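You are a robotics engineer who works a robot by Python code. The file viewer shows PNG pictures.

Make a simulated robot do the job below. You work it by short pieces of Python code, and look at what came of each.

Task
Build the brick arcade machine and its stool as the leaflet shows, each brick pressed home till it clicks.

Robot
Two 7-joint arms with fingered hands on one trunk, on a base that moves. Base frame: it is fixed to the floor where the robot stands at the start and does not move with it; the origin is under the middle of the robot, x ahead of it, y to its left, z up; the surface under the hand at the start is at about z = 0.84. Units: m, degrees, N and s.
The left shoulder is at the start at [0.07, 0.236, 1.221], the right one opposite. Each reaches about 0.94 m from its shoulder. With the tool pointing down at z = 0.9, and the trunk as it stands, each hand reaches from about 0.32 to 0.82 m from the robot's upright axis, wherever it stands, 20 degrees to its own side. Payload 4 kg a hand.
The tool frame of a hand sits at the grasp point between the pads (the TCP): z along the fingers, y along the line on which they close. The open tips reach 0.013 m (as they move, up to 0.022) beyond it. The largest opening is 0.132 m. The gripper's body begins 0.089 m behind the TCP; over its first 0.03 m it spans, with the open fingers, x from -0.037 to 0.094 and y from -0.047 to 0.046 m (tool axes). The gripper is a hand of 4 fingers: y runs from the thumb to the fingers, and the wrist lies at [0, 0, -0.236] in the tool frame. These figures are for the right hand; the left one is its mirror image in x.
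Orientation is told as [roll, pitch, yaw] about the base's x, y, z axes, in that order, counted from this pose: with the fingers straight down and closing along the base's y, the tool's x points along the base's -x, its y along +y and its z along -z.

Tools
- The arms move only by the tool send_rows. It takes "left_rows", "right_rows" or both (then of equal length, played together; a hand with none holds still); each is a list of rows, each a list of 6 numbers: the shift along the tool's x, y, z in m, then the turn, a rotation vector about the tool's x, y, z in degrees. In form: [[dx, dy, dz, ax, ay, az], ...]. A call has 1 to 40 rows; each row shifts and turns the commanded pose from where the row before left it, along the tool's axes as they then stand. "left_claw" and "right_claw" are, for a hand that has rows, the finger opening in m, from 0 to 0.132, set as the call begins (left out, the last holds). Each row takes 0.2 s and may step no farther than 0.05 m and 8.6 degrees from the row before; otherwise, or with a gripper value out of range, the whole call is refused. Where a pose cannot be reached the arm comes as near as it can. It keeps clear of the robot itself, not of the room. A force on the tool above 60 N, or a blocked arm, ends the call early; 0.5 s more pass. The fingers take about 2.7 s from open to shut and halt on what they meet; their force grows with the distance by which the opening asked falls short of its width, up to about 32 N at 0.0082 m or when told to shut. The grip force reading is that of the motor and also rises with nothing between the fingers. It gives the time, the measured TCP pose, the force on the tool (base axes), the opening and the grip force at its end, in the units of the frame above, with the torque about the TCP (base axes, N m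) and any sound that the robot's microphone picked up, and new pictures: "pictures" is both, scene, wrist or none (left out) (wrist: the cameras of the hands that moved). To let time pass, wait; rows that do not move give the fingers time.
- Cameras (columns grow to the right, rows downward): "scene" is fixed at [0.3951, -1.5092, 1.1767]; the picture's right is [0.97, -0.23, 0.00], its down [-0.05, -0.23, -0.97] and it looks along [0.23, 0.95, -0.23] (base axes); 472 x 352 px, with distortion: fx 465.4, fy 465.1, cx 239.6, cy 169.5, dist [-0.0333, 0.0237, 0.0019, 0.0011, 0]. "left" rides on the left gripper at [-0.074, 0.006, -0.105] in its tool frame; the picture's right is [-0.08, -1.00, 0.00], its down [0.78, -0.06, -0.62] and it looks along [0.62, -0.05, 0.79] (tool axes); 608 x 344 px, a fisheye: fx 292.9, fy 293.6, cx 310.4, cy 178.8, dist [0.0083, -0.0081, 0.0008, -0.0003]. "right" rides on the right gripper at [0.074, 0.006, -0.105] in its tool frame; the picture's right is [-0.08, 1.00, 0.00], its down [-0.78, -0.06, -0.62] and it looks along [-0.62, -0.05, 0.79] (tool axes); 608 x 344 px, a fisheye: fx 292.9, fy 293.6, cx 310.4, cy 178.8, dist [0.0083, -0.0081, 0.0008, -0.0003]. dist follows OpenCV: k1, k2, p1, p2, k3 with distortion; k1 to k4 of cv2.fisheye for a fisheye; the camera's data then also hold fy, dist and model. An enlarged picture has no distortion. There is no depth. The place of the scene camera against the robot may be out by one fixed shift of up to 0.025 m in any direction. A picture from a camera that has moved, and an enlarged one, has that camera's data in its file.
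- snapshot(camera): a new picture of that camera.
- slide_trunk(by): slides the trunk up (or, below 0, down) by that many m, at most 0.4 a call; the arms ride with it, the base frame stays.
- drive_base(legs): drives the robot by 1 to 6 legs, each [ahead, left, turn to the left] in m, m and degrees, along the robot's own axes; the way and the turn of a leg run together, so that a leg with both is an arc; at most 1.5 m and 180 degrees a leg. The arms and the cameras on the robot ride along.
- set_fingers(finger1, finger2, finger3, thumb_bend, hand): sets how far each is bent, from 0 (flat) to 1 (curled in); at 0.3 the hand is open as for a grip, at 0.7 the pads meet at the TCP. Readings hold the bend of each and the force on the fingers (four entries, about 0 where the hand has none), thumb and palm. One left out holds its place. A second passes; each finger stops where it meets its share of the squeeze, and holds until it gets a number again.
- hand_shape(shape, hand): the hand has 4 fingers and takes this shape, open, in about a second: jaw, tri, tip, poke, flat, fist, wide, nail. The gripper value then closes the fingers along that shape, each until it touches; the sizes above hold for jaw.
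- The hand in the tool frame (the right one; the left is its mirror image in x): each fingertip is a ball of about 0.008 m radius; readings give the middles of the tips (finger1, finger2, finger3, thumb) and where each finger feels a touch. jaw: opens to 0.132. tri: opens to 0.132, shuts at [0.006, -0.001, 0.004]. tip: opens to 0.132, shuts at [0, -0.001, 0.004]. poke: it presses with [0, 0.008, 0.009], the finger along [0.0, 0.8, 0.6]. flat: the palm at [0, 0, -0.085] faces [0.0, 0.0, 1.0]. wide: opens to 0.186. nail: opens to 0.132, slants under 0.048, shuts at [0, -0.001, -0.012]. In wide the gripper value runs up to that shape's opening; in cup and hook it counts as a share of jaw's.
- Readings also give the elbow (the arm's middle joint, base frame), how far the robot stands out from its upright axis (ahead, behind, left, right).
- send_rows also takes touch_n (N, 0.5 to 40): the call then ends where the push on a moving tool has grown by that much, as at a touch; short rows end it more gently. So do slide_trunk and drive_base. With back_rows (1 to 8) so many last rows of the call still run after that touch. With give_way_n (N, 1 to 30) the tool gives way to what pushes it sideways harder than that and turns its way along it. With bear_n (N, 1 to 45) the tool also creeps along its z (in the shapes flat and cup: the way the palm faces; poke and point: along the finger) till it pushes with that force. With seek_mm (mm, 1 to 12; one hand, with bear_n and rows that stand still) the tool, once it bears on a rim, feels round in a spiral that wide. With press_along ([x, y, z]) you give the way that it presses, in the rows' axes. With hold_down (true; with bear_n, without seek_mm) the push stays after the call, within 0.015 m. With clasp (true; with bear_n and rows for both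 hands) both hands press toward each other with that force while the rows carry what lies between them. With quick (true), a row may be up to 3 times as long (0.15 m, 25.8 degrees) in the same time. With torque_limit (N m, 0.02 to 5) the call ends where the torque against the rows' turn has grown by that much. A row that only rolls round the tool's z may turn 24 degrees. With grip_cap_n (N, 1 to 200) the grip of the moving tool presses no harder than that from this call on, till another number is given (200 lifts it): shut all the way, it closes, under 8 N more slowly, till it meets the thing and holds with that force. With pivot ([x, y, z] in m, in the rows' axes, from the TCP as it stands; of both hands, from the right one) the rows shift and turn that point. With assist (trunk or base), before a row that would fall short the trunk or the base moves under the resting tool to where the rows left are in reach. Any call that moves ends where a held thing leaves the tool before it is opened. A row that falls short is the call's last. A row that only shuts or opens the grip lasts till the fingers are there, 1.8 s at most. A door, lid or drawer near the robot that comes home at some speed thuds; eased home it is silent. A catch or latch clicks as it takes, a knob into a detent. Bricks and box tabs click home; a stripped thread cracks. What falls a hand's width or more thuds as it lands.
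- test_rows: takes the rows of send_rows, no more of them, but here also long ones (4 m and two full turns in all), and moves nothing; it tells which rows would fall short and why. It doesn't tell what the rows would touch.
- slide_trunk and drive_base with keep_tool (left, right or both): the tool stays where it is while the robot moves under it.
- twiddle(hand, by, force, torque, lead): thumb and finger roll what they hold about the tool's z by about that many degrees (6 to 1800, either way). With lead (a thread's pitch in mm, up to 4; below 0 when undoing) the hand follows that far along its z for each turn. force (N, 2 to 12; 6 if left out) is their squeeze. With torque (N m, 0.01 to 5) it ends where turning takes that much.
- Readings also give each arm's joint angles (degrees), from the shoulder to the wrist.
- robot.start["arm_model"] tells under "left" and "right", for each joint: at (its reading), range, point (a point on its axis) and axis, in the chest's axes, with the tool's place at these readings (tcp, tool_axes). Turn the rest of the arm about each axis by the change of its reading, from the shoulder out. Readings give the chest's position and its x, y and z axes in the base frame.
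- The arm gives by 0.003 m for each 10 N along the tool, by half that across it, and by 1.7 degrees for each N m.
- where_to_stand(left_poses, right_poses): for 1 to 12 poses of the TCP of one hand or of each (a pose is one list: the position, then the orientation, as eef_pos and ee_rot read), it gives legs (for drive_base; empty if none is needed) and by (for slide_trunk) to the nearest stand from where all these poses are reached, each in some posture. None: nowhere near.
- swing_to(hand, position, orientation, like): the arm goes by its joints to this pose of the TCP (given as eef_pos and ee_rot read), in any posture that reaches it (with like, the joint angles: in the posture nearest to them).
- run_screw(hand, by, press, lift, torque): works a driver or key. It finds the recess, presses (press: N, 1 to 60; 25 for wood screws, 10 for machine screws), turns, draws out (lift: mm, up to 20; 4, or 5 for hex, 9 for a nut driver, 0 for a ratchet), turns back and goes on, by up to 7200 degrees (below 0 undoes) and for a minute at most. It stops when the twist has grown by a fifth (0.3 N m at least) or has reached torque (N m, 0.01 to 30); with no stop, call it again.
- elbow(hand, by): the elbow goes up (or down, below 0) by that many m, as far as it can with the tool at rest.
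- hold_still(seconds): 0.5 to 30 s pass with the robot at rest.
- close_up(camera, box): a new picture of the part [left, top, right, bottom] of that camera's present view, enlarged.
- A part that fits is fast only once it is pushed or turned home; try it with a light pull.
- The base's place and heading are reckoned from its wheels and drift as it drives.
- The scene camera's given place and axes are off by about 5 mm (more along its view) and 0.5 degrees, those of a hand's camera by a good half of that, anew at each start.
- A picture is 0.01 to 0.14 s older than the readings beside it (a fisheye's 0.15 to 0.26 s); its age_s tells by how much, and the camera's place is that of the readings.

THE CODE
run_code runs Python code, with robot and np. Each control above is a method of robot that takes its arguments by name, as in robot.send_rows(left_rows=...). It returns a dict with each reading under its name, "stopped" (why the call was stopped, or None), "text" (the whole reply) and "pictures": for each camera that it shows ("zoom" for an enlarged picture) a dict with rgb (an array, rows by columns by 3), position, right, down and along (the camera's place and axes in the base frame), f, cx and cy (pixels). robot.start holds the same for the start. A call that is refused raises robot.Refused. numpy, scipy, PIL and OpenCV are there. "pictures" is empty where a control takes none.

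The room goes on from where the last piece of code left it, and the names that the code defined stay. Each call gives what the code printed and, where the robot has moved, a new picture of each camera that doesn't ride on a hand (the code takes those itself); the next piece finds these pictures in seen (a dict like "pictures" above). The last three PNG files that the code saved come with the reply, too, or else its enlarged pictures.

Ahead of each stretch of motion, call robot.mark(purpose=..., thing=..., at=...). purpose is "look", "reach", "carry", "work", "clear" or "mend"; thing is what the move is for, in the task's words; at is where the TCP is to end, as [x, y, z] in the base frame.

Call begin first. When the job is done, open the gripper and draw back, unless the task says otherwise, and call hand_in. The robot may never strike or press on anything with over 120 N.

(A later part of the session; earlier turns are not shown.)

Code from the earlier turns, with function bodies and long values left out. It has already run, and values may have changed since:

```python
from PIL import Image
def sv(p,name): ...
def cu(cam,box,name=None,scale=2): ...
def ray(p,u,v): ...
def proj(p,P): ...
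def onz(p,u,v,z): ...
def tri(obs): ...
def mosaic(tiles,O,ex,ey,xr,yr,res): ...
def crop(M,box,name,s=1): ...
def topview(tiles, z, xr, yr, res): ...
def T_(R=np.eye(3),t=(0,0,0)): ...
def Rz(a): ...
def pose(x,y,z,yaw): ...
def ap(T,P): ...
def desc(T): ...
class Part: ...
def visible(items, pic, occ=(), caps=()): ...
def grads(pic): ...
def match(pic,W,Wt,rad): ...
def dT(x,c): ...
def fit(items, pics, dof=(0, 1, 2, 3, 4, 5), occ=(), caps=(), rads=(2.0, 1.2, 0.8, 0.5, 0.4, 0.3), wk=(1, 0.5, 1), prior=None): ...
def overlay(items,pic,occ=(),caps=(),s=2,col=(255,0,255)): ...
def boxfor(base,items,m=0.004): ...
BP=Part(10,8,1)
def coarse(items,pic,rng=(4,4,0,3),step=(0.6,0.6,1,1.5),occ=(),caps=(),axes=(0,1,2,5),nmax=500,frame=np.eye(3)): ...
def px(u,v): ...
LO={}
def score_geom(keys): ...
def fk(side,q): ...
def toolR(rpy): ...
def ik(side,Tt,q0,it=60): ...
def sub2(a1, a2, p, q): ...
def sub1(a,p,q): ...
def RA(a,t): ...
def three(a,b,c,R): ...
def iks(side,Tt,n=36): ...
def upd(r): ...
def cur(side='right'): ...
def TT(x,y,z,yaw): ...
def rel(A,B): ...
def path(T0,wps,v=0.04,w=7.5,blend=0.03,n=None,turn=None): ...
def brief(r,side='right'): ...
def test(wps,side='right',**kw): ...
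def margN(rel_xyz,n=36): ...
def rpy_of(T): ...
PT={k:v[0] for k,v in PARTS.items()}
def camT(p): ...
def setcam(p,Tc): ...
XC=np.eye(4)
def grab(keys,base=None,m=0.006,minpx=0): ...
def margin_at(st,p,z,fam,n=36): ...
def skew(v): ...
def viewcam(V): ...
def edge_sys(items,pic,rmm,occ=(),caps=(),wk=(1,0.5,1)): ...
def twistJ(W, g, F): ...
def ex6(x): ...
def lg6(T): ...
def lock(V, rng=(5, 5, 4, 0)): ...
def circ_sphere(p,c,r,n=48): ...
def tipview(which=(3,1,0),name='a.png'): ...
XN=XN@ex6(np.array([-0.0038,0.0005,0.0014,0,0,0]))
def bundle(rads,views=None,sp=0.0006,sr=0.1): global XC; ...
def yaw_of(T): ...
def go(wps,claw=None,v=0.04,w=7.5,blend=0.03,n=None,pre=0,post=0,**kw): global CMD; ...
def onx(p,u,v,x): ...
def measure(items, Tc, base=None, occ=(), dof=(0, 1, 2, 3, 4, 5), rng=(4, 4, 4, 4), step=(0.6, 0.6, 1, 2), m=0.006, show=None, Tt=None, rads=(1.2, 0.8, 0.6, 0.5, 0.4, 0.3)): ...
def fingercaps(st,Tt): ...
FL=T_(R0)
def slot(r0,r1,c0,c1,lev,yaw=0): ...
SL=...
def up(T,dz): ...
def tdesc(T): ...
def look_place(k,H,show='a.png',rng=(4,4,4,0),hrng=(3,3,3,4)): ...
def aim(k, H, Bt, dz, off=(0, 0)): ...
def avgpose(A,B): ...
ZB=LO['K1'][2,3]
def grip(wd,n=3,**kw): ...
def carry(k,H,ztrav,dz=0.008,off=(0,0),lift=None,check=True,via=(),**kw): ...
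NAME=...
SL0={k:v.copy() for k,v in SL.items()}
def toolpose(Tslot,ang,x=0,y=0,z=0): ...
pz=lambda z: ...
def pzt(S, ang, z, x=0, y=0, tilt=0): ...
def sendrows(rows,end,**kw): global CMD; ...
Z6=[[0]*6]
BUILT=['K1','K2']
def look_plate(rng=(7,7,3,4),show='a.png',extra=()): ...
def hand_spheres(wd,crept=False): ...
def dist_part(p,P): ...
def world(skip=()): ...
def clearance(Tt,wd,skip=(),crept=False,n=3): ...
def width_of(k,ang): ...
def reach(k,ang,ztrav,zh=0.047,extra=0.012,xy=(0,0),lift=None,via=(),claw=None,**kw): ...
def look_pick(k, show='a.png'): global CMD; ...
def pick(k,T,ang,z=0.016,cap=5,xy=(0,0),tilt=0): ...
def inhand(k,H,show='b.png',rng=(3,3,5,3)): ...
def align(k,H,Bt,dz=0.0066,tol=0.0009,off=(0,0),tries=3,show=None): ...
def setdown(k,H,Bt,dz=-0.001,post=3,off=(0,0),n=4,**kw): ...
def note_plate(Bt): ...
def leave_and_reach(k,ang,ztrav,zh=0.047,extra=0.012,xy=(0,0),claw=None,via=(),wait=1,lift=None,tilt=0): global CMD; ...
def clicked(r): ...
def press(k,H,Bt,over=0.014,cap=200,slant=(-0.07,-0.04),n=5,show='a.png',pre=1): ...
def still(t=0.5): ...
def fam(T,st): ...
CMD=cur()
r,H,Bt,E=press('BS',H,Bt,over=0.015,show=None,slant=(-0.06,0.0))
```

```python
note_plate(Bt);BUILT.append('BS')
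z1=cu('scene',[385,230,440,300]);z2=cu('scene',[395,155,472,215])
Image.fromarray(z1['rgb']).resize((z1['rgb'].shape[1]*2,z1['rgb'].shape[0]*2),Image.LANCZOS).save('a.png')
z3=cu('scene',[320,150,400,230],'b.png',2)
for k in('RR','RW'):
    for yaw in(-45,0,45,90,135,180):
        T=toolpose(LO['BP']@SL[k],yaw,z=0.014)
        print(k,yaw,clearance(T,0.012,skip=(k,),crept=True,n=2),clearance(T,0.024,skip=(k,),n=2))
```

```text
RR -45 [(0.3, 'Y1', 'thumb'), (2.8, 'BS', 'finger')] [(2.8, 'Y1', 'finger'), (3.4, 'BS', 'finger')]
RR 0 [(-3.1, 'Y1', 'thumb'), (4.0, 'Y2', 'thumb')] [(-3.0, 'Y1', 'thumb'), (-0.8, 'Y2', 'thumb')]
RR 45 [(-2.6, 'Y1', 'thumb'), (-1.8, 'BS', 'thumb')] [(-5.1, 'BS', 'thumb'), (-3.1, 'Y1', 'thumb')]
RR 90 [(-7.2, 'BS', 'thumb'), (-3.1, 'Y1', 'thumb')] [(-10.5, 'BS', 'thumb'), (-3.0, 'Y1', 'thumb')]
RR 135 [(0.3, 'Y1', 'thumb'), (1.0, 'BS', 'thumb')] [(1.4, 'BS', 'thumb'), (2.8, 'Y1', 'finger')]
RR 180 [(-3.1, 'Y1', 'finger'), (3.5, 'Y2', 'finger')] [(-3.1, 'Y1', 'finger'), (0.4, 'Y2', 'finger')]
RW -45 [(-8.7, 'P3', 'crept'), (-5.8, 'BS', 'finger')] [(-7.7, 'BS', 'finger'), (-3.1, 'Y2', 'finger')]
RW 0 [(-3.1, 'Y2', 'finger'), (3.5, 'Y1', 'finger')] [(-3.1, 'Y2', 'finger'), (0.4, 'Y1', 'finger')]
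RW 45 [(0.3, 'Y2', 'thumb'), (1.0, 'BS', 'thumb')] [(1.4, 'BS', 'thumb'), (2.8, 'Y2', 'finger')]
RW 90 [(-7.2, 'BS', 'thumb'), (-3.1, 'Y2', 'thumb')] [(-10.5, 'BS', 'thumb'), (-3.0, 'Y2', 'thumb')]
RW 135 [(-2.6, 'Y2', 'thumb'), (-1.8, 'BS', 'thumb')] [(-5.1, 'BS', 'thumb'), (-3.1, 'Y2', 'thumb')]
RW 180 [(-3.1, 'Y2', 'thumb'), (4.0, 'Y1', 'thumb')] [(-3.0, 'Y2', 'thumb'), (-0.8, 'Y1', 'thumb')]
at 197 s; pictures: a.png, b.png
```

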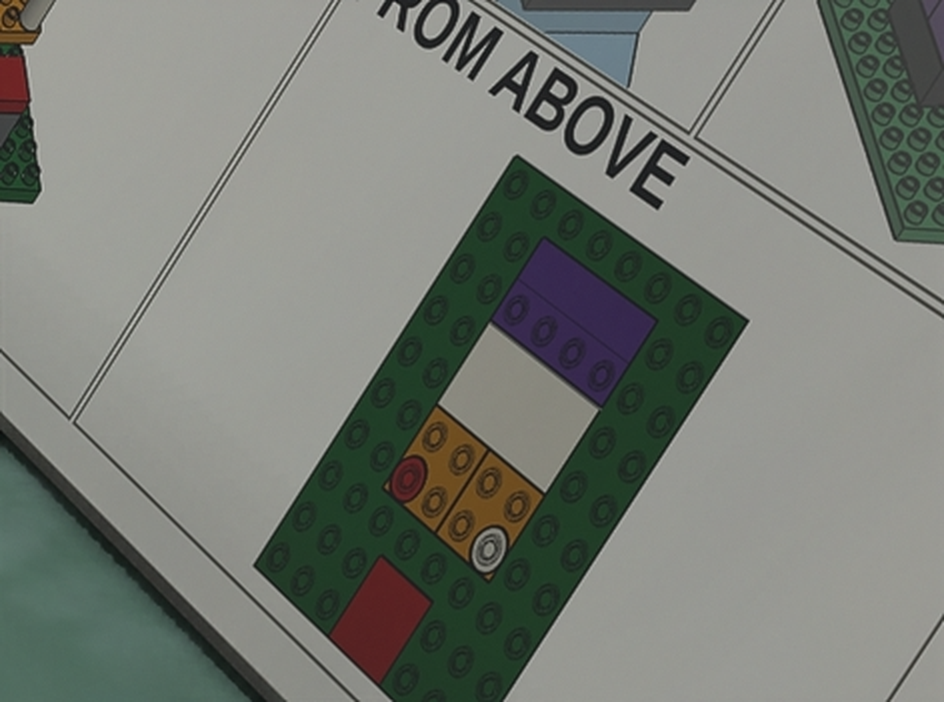

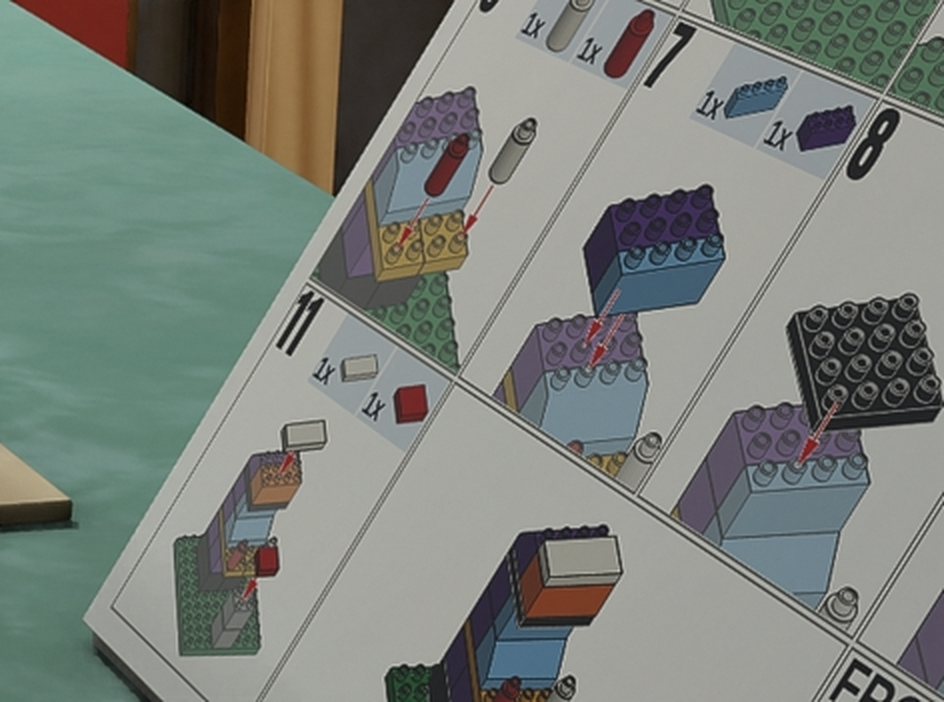

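```python
def leave(zto,claw,thing,wait=1,drift=(0,0)):
    un=cur();un[2,3]-=0.0005;dz=un[2,3]-CMD[2,3];start=up(un,-dz);h=up(un,0.012);a=T_(t=(drift[0],drift[1],zto-un[2,3]))@un
    rows=path(start,[un],n=2)+Z6*wait+path(un,[h],n=1)+path(h,[a],n=max(1,int(np.ceil((zto-h[2,3])/0.025))))
    robot.mark(purpose='clear',thing=thing,at=a[:3,3].tolist())
    return sendrows(rows,a,right_claw=float(claw))
for yaw in(135,140,145):
    T=toolpose(LO['BP']@SL['RR'],yaw,z=0.016)
    print(yaw,clearance(T,0.014,skip=('RR',),crept=True,n=2),clearance(T,0.024,skip=('RR',),n=2))
LO['RR']=pose(LO['RR'][0,3]-0.002,LO['RR'][1,3]-0.001,ZB,140)
T=toolpose(LO['RR'],0,z=0.047)
a=cur();a[2,3]=0.95
t=robot.test_rows(right_rows=path(CMD,[a,up(T,0.03),T,up(T,-0.03)]))['text'];print(t)
if t.startswith('every'):
    r=leave(0.948,0.076,NAME['BS'])
    r=reach('RR',0,0.925,zh=0.047,claw=0.03,via=[TT(0.55,-0.25,0.955,168)])
    Tp=look_pick('RR')
```

```text
135 [(1.4, 'BS', 'thumb'), (2.0, 'Y1', 'thumb')] [(1.4, 'BS', 'thumb'), (3.9, 'Y1', 'finger')]
140 [(1.2, 'Y1', 'finger'), (3.2, 'BS', 'thumb')] [(2.8, 'Y1', 'finger'), (3.6, 'BS', 'thumb')]
145 [(0.4, 'Y1', 'finger'), (5.0, 'BS', 'thumb')] [(1.7, 'Y1', 'finger'), (5.7, 'BS', 'thumb')]
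every row is in reach
right fingertips at the last pose, as now bent (base frame): [[0.349, -0.493, 0.857], [0.358, -0.447, 0.857], [0.314, -0.464, 0.857], [0.406, -0.391, 0.859]]
t 198.9 stop None | [0.6237, -0.164, 0.9465] [0.8, 2.0, 179.6] F [-0.1, 0.7, 0.1] M [0.02, 0.02, 0.01] w 0.0777 g 0.1
   > right joints allow a turn about the tool's z of: [280.0, -70.0]
  mean None ff [0.0, 0.1, 0.1, 0.0, 0.0, 0.0] [-0.0001, 0.0462, 0.0053] [0.0003, -0.0481, 0.0031]
t 202.5 stop None | [0.386, -0.4241, 0.8949] [0.3, -0.5, 140.4] F [-1.1, -0.1, 0.1] M [-0.01, -0.02, 0.02] w 0.0303 g 0.1
   > right joints allow a turn about the tool's z of: [260.0, -80.0]
 part xyz(mm) [ 386.63 -420.8   846.52] rpy [  0.   0. 140.] {'n': 146, 'inl': 0.97, 'med': 0.043} moved [1.4 0.4 0.2]
at 203 s; pictures: scene, a.png
```

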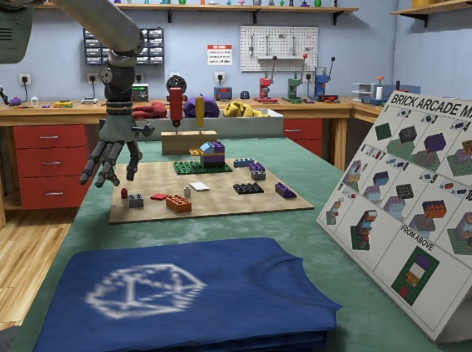

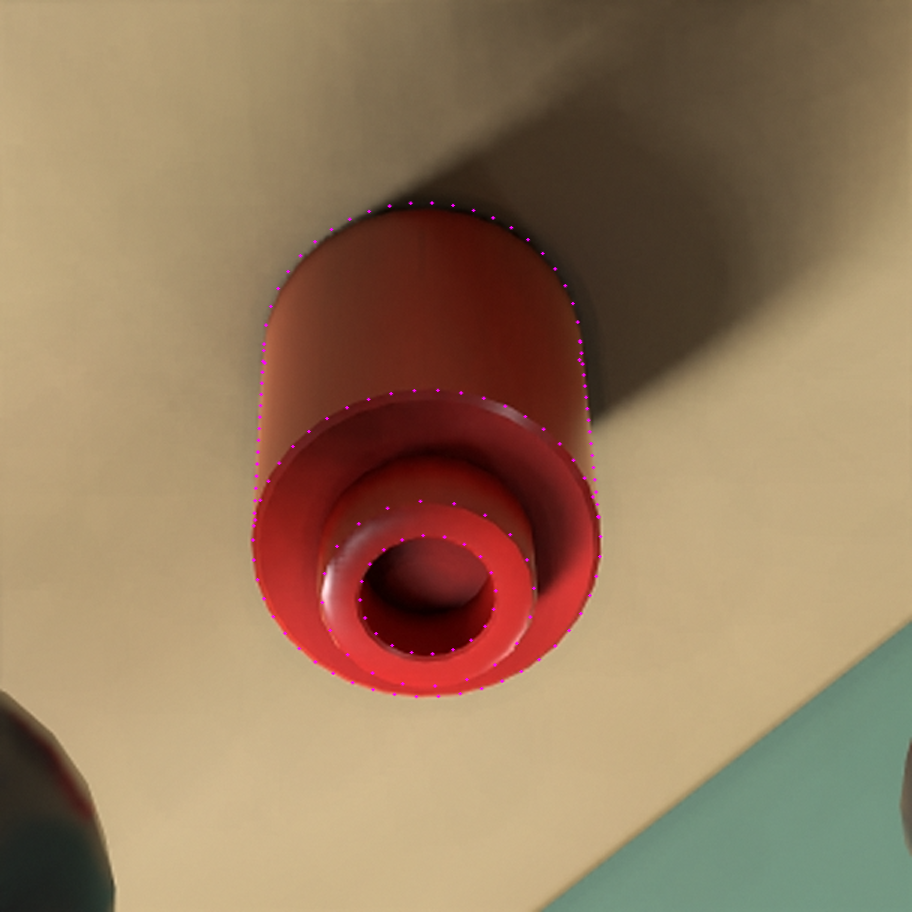

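```python
LO['RR']=Tp
g=pzt(Tp,0,0.0178,0,0,-2.5)
r=go([g],v=0.013,post=2)
H=inhand('RR',np.linalg.inv(CMD)@Tp,rng=(3,3,3,0))
print(r['right_fingertips'],ap(H,np.array([0,0,0.013])))
```

```text
t 203.8 stop None | [0.3876, -0.4197, 0.8633] [2.7, 0.1, 139.9] F [-0.1, 0.3, 0.6] M [-0.01, 0.0, -0.02] w 0.0303 g 0.1
   > right joints allow a turn about the tool's z of: [260.0, -80.0]
 in hand xyz(mm) [  0.74   0.32 -18.2 ] rpy [-2.63 -1.07  0.  ] {'n': 146, 'inl': 0.97, 'med': 0.047}
[[0.0227, 0.1032, -0.0122], [0.0007, 0.0235, 0.0053], [-0.0232, 0.1033, -0.0116], [-0.0003, -0.0245, 0.0034]] [-0.0005  0.0009  0.0052]
at 204 s; pictures: scene, b.png
```

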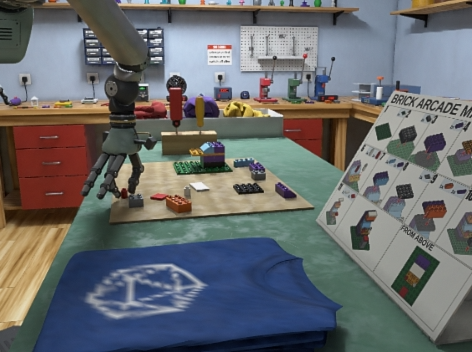

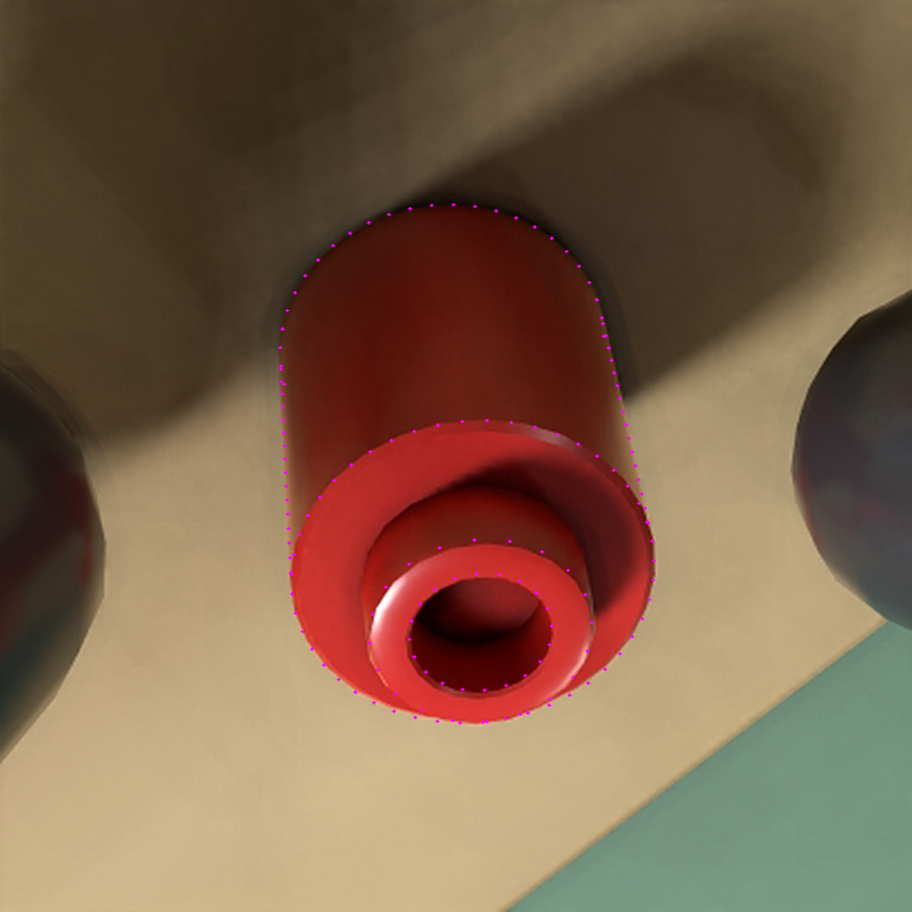

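```python
r=grip(0.0,n=1,grip_cap_n=5)
H=inhand('RR',H,rng=(3,3,3,0))
```

```text
t 205.5 stop None | [0.3875, -0.4197, 0.8634] [2.7, 0.1, 140.0] F [-0.3, 0.3, 1.0] M [0.02, -0.03, 0.01] w 0.0127 g 5.2
   > right joints allow a turn about the tool's z of: [260.0, -80.0]
  mean [-0.1, -0.26, 0.09] ff [0.1, 4.1, 0.1, 0.0, 4.1, 0.0] [[0.0235, 0.0937, -0.004], [0.0012, 0.0131, 0.0053], [-0.0231, 0.0931, -0.0042], [0.0001, -0.0169, 0.0036]] [None, [-0.0008, 0.0069, 0.0051], None, [0.0006, -0.0076, 0.0038]]
 in hand xyz(mm) [  0.72  -0.55 -17.23] rpy [-2.57 -1.14 -0.  ] {'n': 111, 'inl': 0.94, 'med': 0.051}
at 206 s; pictures: scene, b.png
```

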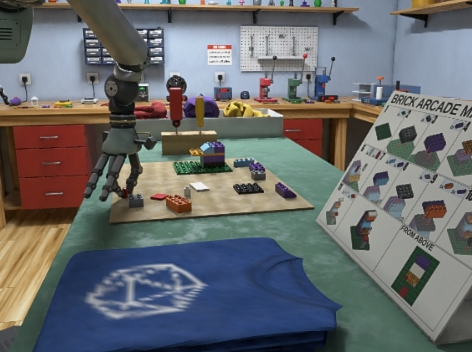

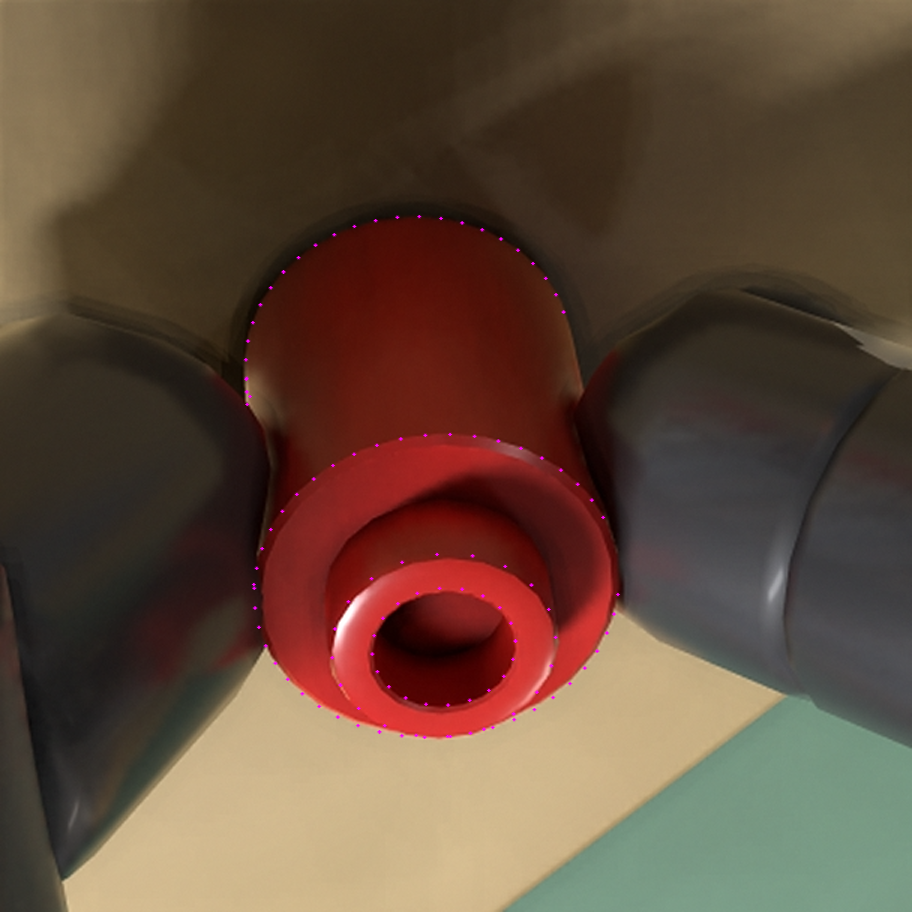

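```python
SL['RR']=SL0['RR']@T_(Rz(140))
goal=LO['BP']@SL['RR']@T_(t=(0,0,0.012))@np.linalg.inv(H);print(clearance(goal,0.013,skip=('RR',),crept=True))
r=carry('RR',H,0.945,dz=0.012,lift=0.91)
H,Bt,E=look_place('RR',H)
```

```text
[(6.0, 'BS', 'thumb'), (13.1, 'Y1', 'thumb'), (19.4, 'Y2', 'finger')]
t 209.1 stop None | [0.5849, -0.1443, 0.9261] [2.7, 1.3, 139.7] F [-0.1, -0.6, 0.3] M [-0.01, 0.04, 0.01] w 0.0126 g 4.6
   > right joints allow a turn about the tool's z of: [230.0, -120.0]
 in hand xyz(mm) [  0.78  -0.57 -17.57] rpy [-3.13 -1.12  0.01] {'n': 111, 'inl': 0.91, 'med': 0.055}
 plate xyz(mm) [ 606.08 -167.31  846.36] rpy [-0.04 -0.14 -0.02] {'n': 2136, 'inl': 0.32, 'med': 0.157}
 brick vs slot xyz(mm) [-2.56 -0.85 11.03] rpy [-0.37  0.05 -0.33]
at 209 s; pictures: scene, a.png
```

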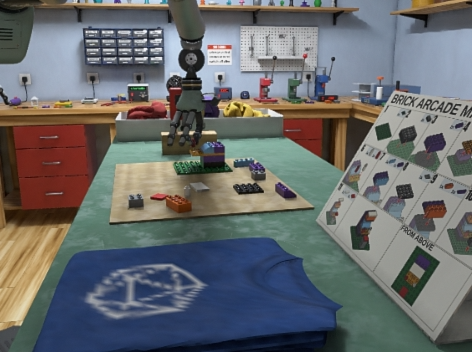

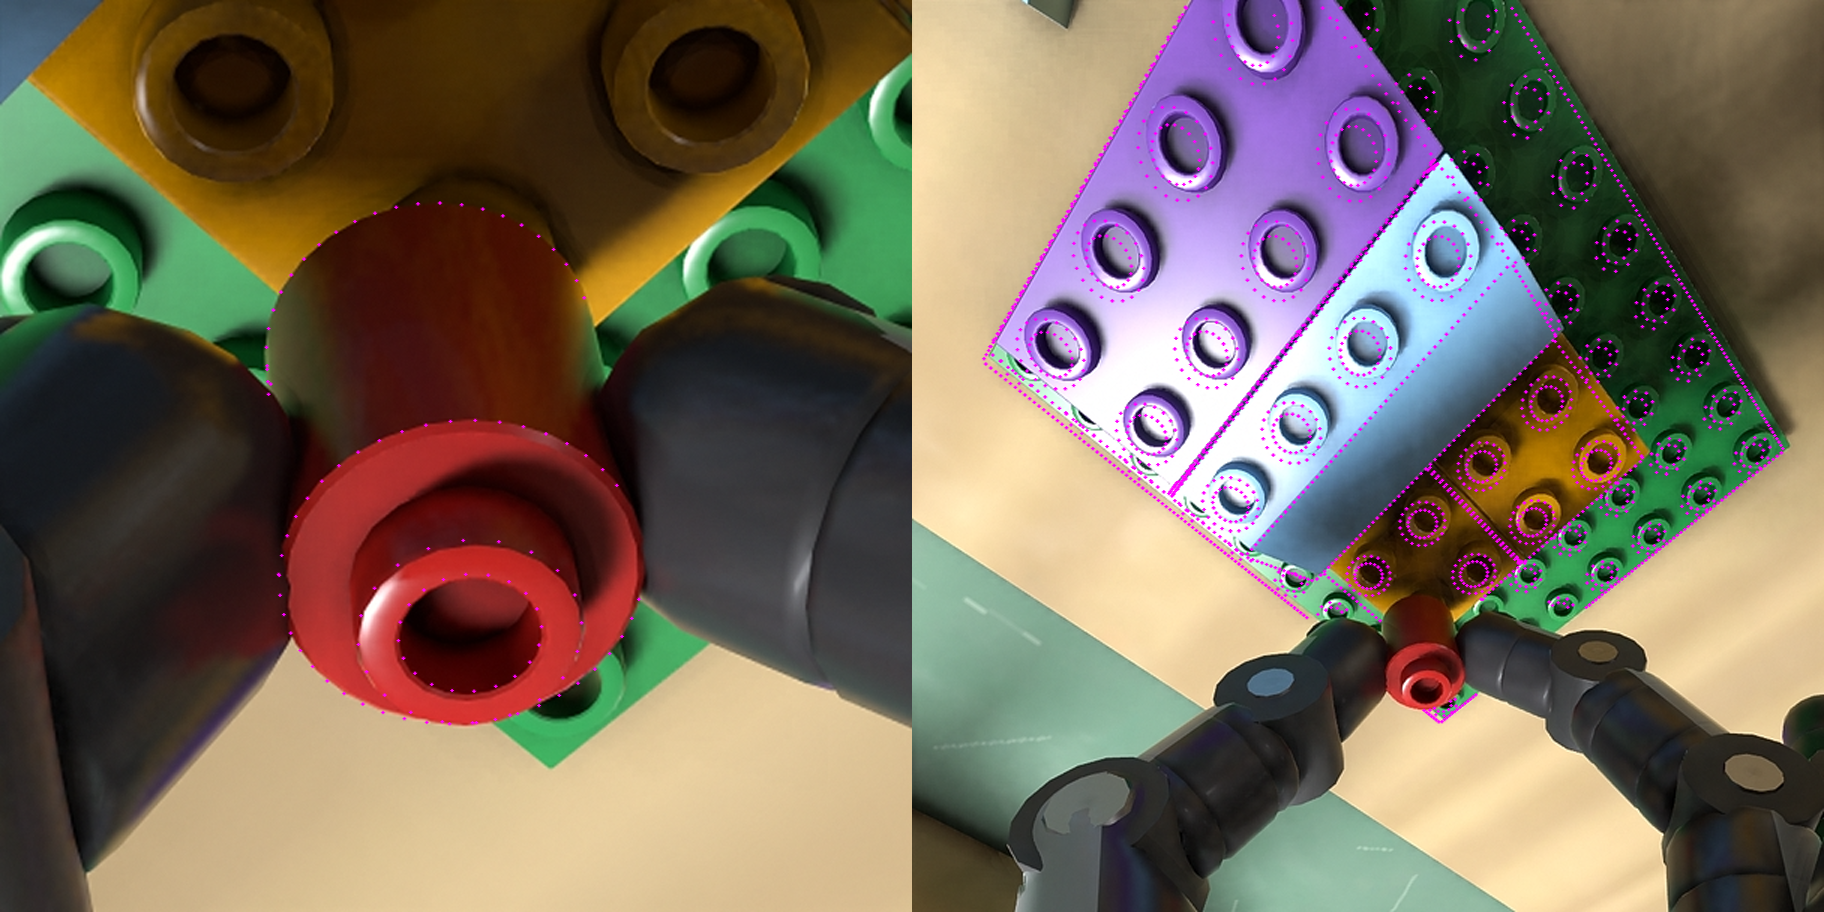

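```python
def look_place(k,H,show='a.png',rng=(4,4,4,0),hrng=(3,3,3,4)):
    base=robot.snapshot(camera='right')['pictures']['right'];X=XN@XC;p=PT[k]
    Bt=np.linalg.inv(cur())@LO['BP']
    D,i1,im1=measure([(p,H)],X,base,rng=hrng if p.kind!='round' else (*hrng[:3],0),dof=(0,1,2,3,4) if p.kind=='round' else (0,1,2,3,4,5),m=0.008);H=D@H
    for tr in range(3):
        st=[(PT[j],Bt@SL[j]) for j in BUILT]
        D,i2,im2=measure([(BP,Bt)]+st,X,base,occ=[(p,H)],rng=rng,step=(.6,.6,.8,1),m=0.002,rads=(1.2,.8,.6,.5,.4,.3) if tr==0 else (2,1.6,1.2,1,.8,.6,.5,.4,.3));Bt=D@Bt
        if i2['inl']>0.65: break
    E=np.linalg.inv(Bt@SL[k])@H
    print(' in hand',desc(FL@H),i1);print(' plate',desc(cur()@Bt),i2);print(' brick vs slot',desc(E))
    if show: Image.fromarray(np.hstack([im1,im2])).save(show)
    assert i2['inl']>0.6 and i1['inl']>0.6,'bad fit'
    return H,Bt,E
H,Bt,E=look_place('RR',H,rng=(6,6,4,0))
```

```text
in hand xyz(mm) [  0.72  -0.56 -17.48] rpy [-3.13 -1.11  0.01] {'n': 111, 'inl': 0.92, 'med': 0.053}
 plate xyz(mm) [ 605.97 -169.11  846.04] rpy [-0.17 -0.04 -0.03] {'n': 2137, 'inl': 0.76, 'med': 0.085}
 brick vs slot xyz(mm) [-1.55 -2.12 11.45] rpy [-0.53  0.05 -0.32]
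at 209 s; pictures: a.png
```

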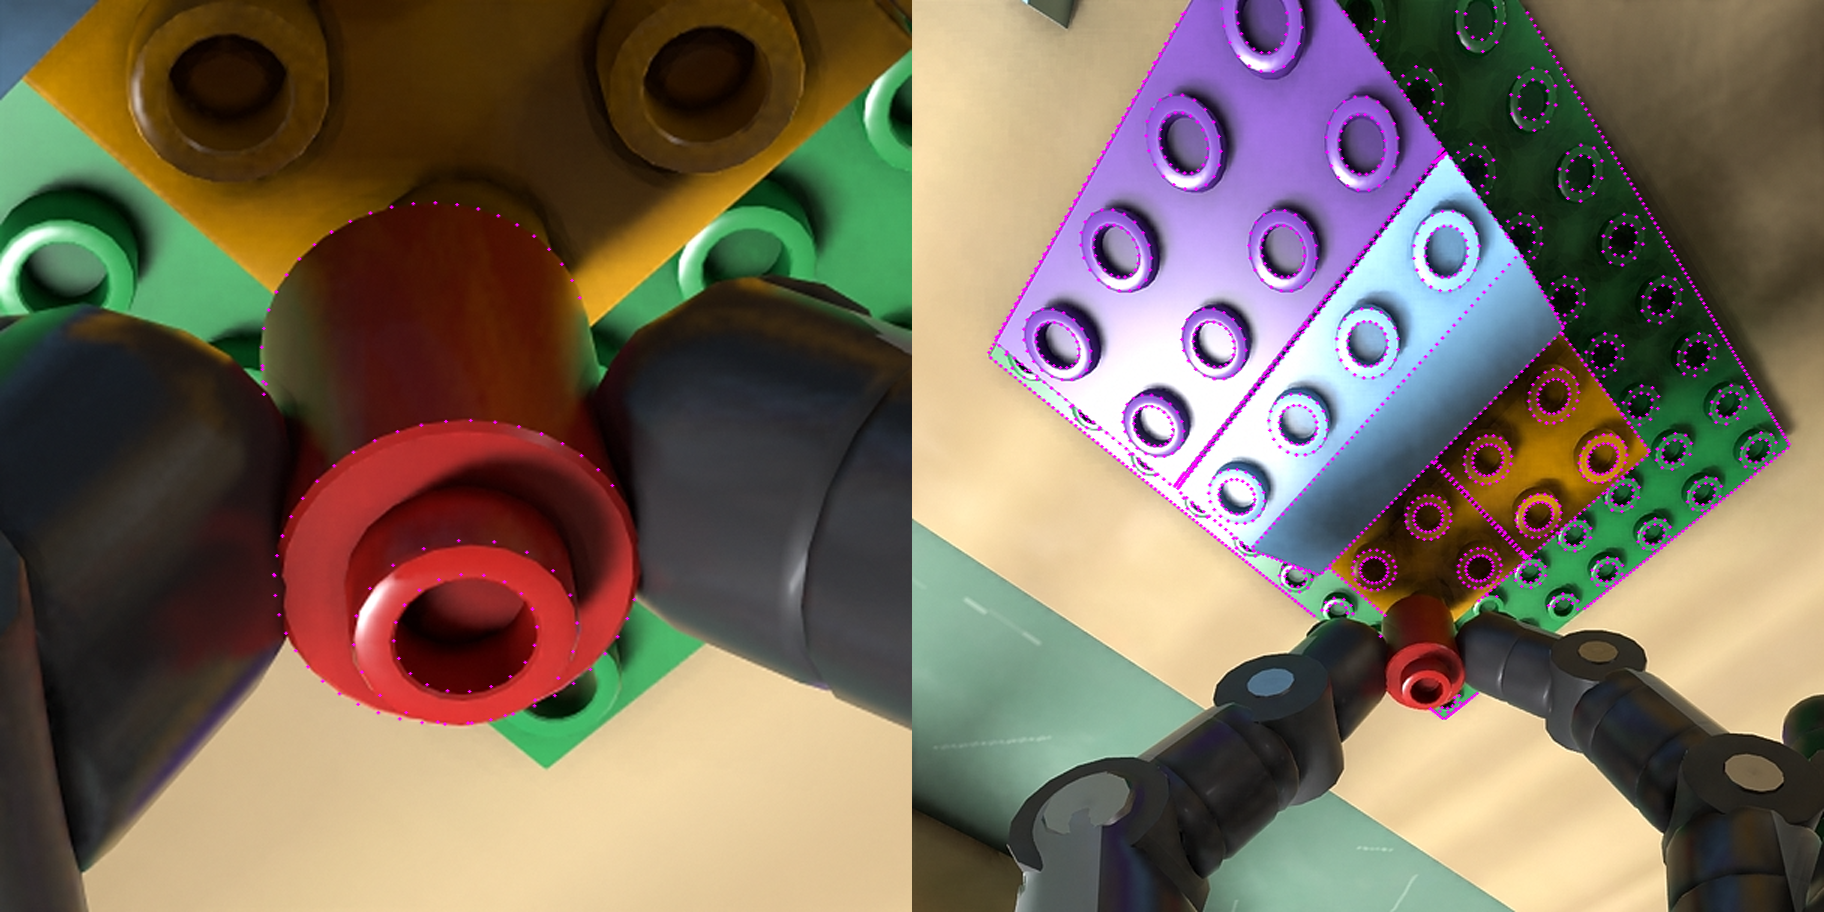

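```python
note_plate(Bt)
base=robot.snapshot(camera='right')['pictures']['right']
Cc=(XN@XC)[:3,3];c0=ap(H,np.array([0,0,0.015]));d=(c0-Cc)/np.linalg.norm(c0-Cc)
ims=[]
for s in(0,0.001,0.002,0.003):
    H2=T_(t=d*s)@H
    D,i,im=measure([(PT['RR'],H2)],XN@XC,base,rng=None,dof=(0,1,3,4),m=0.004,rads=(.6,.5,.4,.3));print(s,desc(FL@D@H2),i);ims.append(im)
Image.fromarray(np.vstack([np.hstack(ims[:2]),np.hstack(ims[2:])])).resize((1400,1400),Image.LANCZOS).save('a.png')
```

```text
0 xyz(mm) [  0.74  -0.56 -17.48] rpy [-3.13 -1.11  0.01] {'n': 111, 'inl': 0.93, 'med': 0.053}
0.001 xyz(mm) [  1.14  -0.62 -18.3 ] rpy [-3.28 -0.23  0.01] {'n': 108, 'inl': 0.88, 'med': 0.036}
0.002 xyz(mm) [  1.56  -0.61 -19.13] rpy [-3.24  0.35  0.01] {'n': 108, 'inl': 0.94, 'med': 0.051}
0.003 xyz(mm) [  2.02  -0.74 -19.94] rpy [-3.64  0.95  0.  ] {'n': 105, 'inl': 0.92, 'med': 0.056}
at 209 s; pictures: a.png
```

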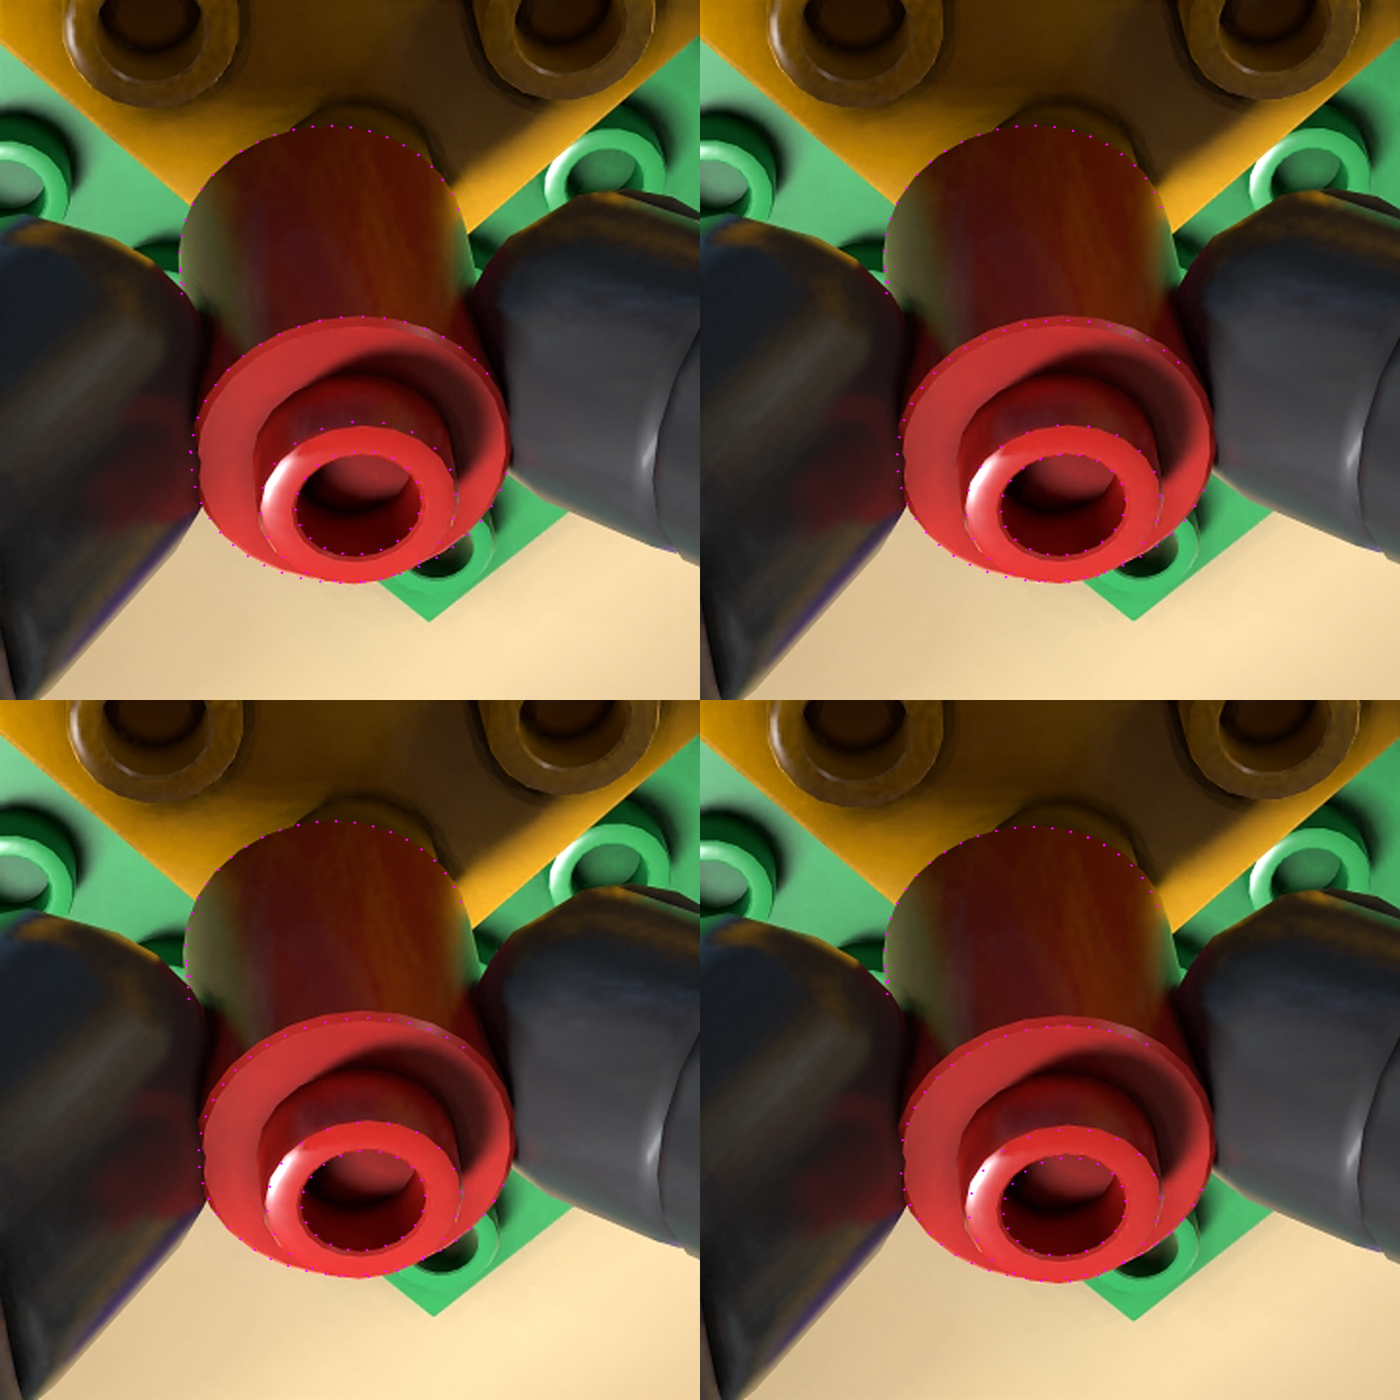

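```python
H2=T_(t=d*0.001)@H;D,i,im=measure([(PT['RR'],H2)],XN@XC,base,rng=None,dof=(0,1,3,4),m=0.004,rads=(.6,.5,.4,.3));H=D@H2
def look_only(k,H,rng=(4,4,4,0),show=None):
    base=robot.snapshot(camera='right')['pictures']['right'];Bt=np.linalg.inv(cur())@LO['BP']
    for tr in range(3):
        D,i2,im2=measure([(BP,Bt)]+[(PT[j],Bt@SL[j]) for j in BUILT],XN@XC,base,occ=[(PT[k],H)],rng=rng,step=(.6,.6,.8,1),m=0.002,rads=(1.2,.8,.6,.5,.4,.3) if tr==0 else (2,1.6,1.2,1,.8,.6,.5,.4,.3));Bt=D@Bt
        if i2['inl']>0.65: break
    E=np.linalg.inv(Bt@SL[k])@H;print(' plate',desc(cur()@Bt),i2);print(' brick vs slot',desc(E))
    if show: Image.fromarray(im2).save(show)
    assert i2['inl']>0.6
    return Bt,E
for i in range(2):
    go([aim('RR',H,Bt,0.0064)],n=2,post=3)
    Bt,E=look_only('RR',H)
    if np.hypot(E[0,3],E[1,3])<0.0009: break
r=setdown('RR',H,Bt,dz=0.001)
H1,Bt,E=look_place('RR',H,hrng=(1.5,1.5,3,2))
```

```text
t 210.4 stop None | [0.5834, -0.1438, 0.9216] [3.5, 0.0, 140.3] F [-0.2, 0.7, 0.0] M [0.01, -0.04, 0.0] w 0.0126 g 5.3
   > right joints allow a turn about the tool's z of: [230.0, -120.0]
 plate xyz(mm) [ 607.69 -167.93  845.23] rpy [-0.14 -0.03  0.08] {'n': 2034, 'inl': 0.77, 'med': 0.085}
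 brick vs slot xyz(mm) [1.33 0.62 6.94] rpy [ 0.13 -0.35  0.21]
t 211.5 stop None | [0.5849, -0.1428, 0.9215] [3.3, 0.4, 139.9] F [-0.5, -0.9, 0.6] M [0.02, 0.0, -0.02] w 0.0126 g 4.9
   > right joints allow a turn about the tool's z of: [230.0, -120.0]
 plate xyz(mm) [ 607.65 -166.1   845.89] rpy [ 0.03 -0.02  0.23] {'n': 2021, 'inl': 0.77, 'med': 0.079}
 brick vs slot xyz(mm) [-0.4  -0.01  6.09] rpy [ 0.05  0.17 -0.34]
t 213.0 stop None | [0.585, -0.1434, 0.9174] [3.5, 0.6, 140.3] F [1.3, 0.1, 2.7] M [0.04, 0.02, 0.0] w 0.0128 g 5.0
   > right joints allow a turn about the tool's z of: [230.0, -120.0]
  mean [0.13, -0.12, 2.93] ff [0.0, 4.9, 0.1, 0.0, 5.2, 0.0] [0.0012, 0.0131, 0.0053] [0.0005, -0.0153, 0.0028]
 in hand xyz(mm) [  0.62  -0.57 -16.67] rpy [-3.4  -1.21  0.01] {'n': 100, 'inl': 0.96, 'med': 0.045}
 plate xyz(mm) [ 608.49 -167.54  846.08] rpy [-0.2  -0.01  0.07] {'n': 1988, 'inl': 0.76, 'med': 0.081}
 brick vs slot xyz(mm) [0.01 0.1  3.52] rpy [-0.04 -0.75  0.16]
at 213 s; pictures: scene, a.png
```

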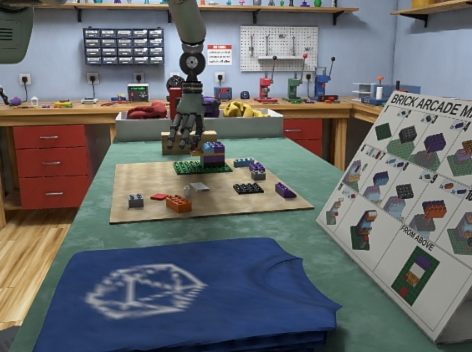

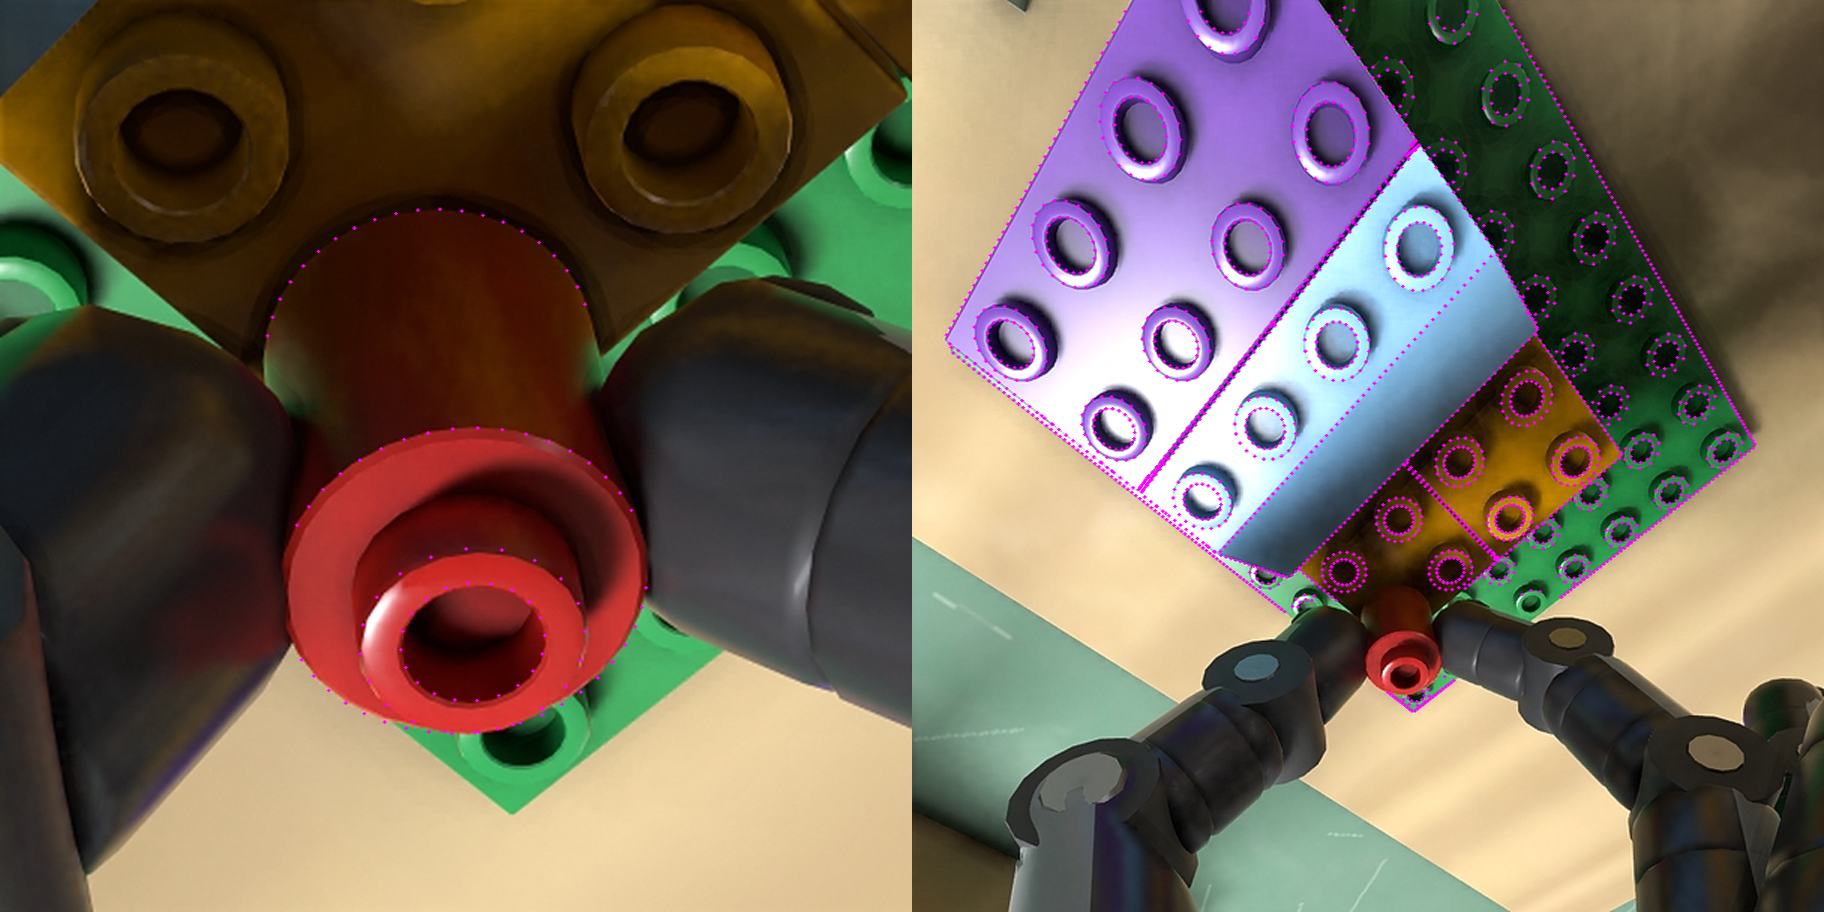

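```python
r,H,Bt,E=press('RR',H1,Bt,over=0.007,cap=14,show=None,slant=(-0.05,0.0),n=4)
cu('scene',[170,110,249,184],'b.png',1.2)
```

```text
t 214.5 stop None | [0.5856, -0.1433, 0.9131] [3.4, 0.7, 140.2] F [1.5, -3.1, 10.5] M [-0.05, 0.01, -0.01] w 0.0129 g 14.1
   > right joints allow a turn about the tool's z of: [230.0, -120.0]
   > heard: click
  mean [0.98, -1.89, 10.15] ff [0.0, 15.3, 0.0, 0.0, 14.2, 0.0] [0.0012, 0.0131, 0.0053] [-0.0001, -0.0139, 0.0034]
 in hand xyz(mm) [  0.35  -0.2  -15.51] rpy [-3.47 -1.14  0.01] {'n': 100, 'inl': 0.99, 'med': 0.057}
 plate xyz(mm) [ 608.89 -167.73  845.97] rpy [-0.15 -0.07  0.04] {'n': 1965, 'inl': 0.75, 'med': 0.08}
 brick vs slot xyz(mm) [-0.25 -0.03  0.52] rpy [-0.14 -0.59  0.11]
at 215 s; pictures: scene, b.png
```

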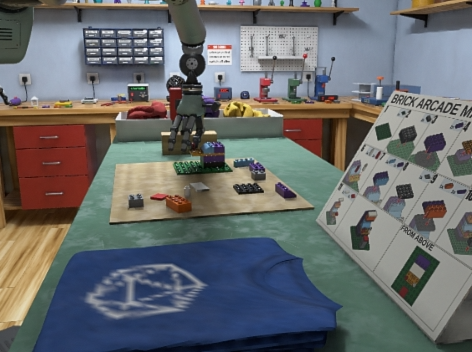

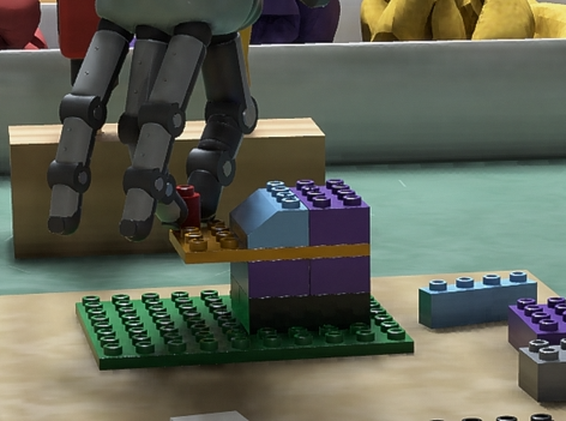

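```python
note_plate(Bt);BUILT.append('RR')
LO['RW']=pose(LO['RW'][0,3]-0.002,LO['RW'][1,3]-0.001,ZB,40)
SL['RW']=SL0['RW']@T_(Rz(40))
print(clearance(cur(),0.028,skip=('RR',)),clearance(toolpose(LO['RW'],0,z=0.017),0.028,skip=('RW',),crept=True))
r=leave_and_reach('RW',0,0.93,zh=0.047,claw=0.028,lift=0.955,tilt=-2.5,via=[TT(0.565,-0.24,0.952,105)])
Tp=look_pick('RW')
```

```text
[(3.8, 'Y1', 'finger'), (4.1, 'BS', 'thumb'), (7.3, 'Y2', 'finger')] [(21.9, 'TR', 'crept'), (36.3, 'TW', 'finger'), (42.7, 'OR', 'thumb')]
t 220.0 stop None | [0.5315, -0.437, 0.8927] [2.6, 0.0, 40.1] F [0.1, -0.3, -0.3] M [0.01, 0.0, 0.0] w 0.0291 g 0.1
   > right joints allow a turn about the tool's z of: [170.0, -170.0]
  mean [0.28, 0.01, -0.3] ff [0.1, 0.0, 0.1, 0.0, 0.1, 0.0] [0.0, 0.0223, 0.005] [0.0005, -0.0232, 0.003]
 part xyz(mm) [ 531.66 -437.61  846.74] rpy [ 0.  0. 40.] {'n': 145, 'inl': 0.94, 'med': 0.046} moved [-0.5  0.1  0.4]
at 220 s; pictures: scene, a.png
```

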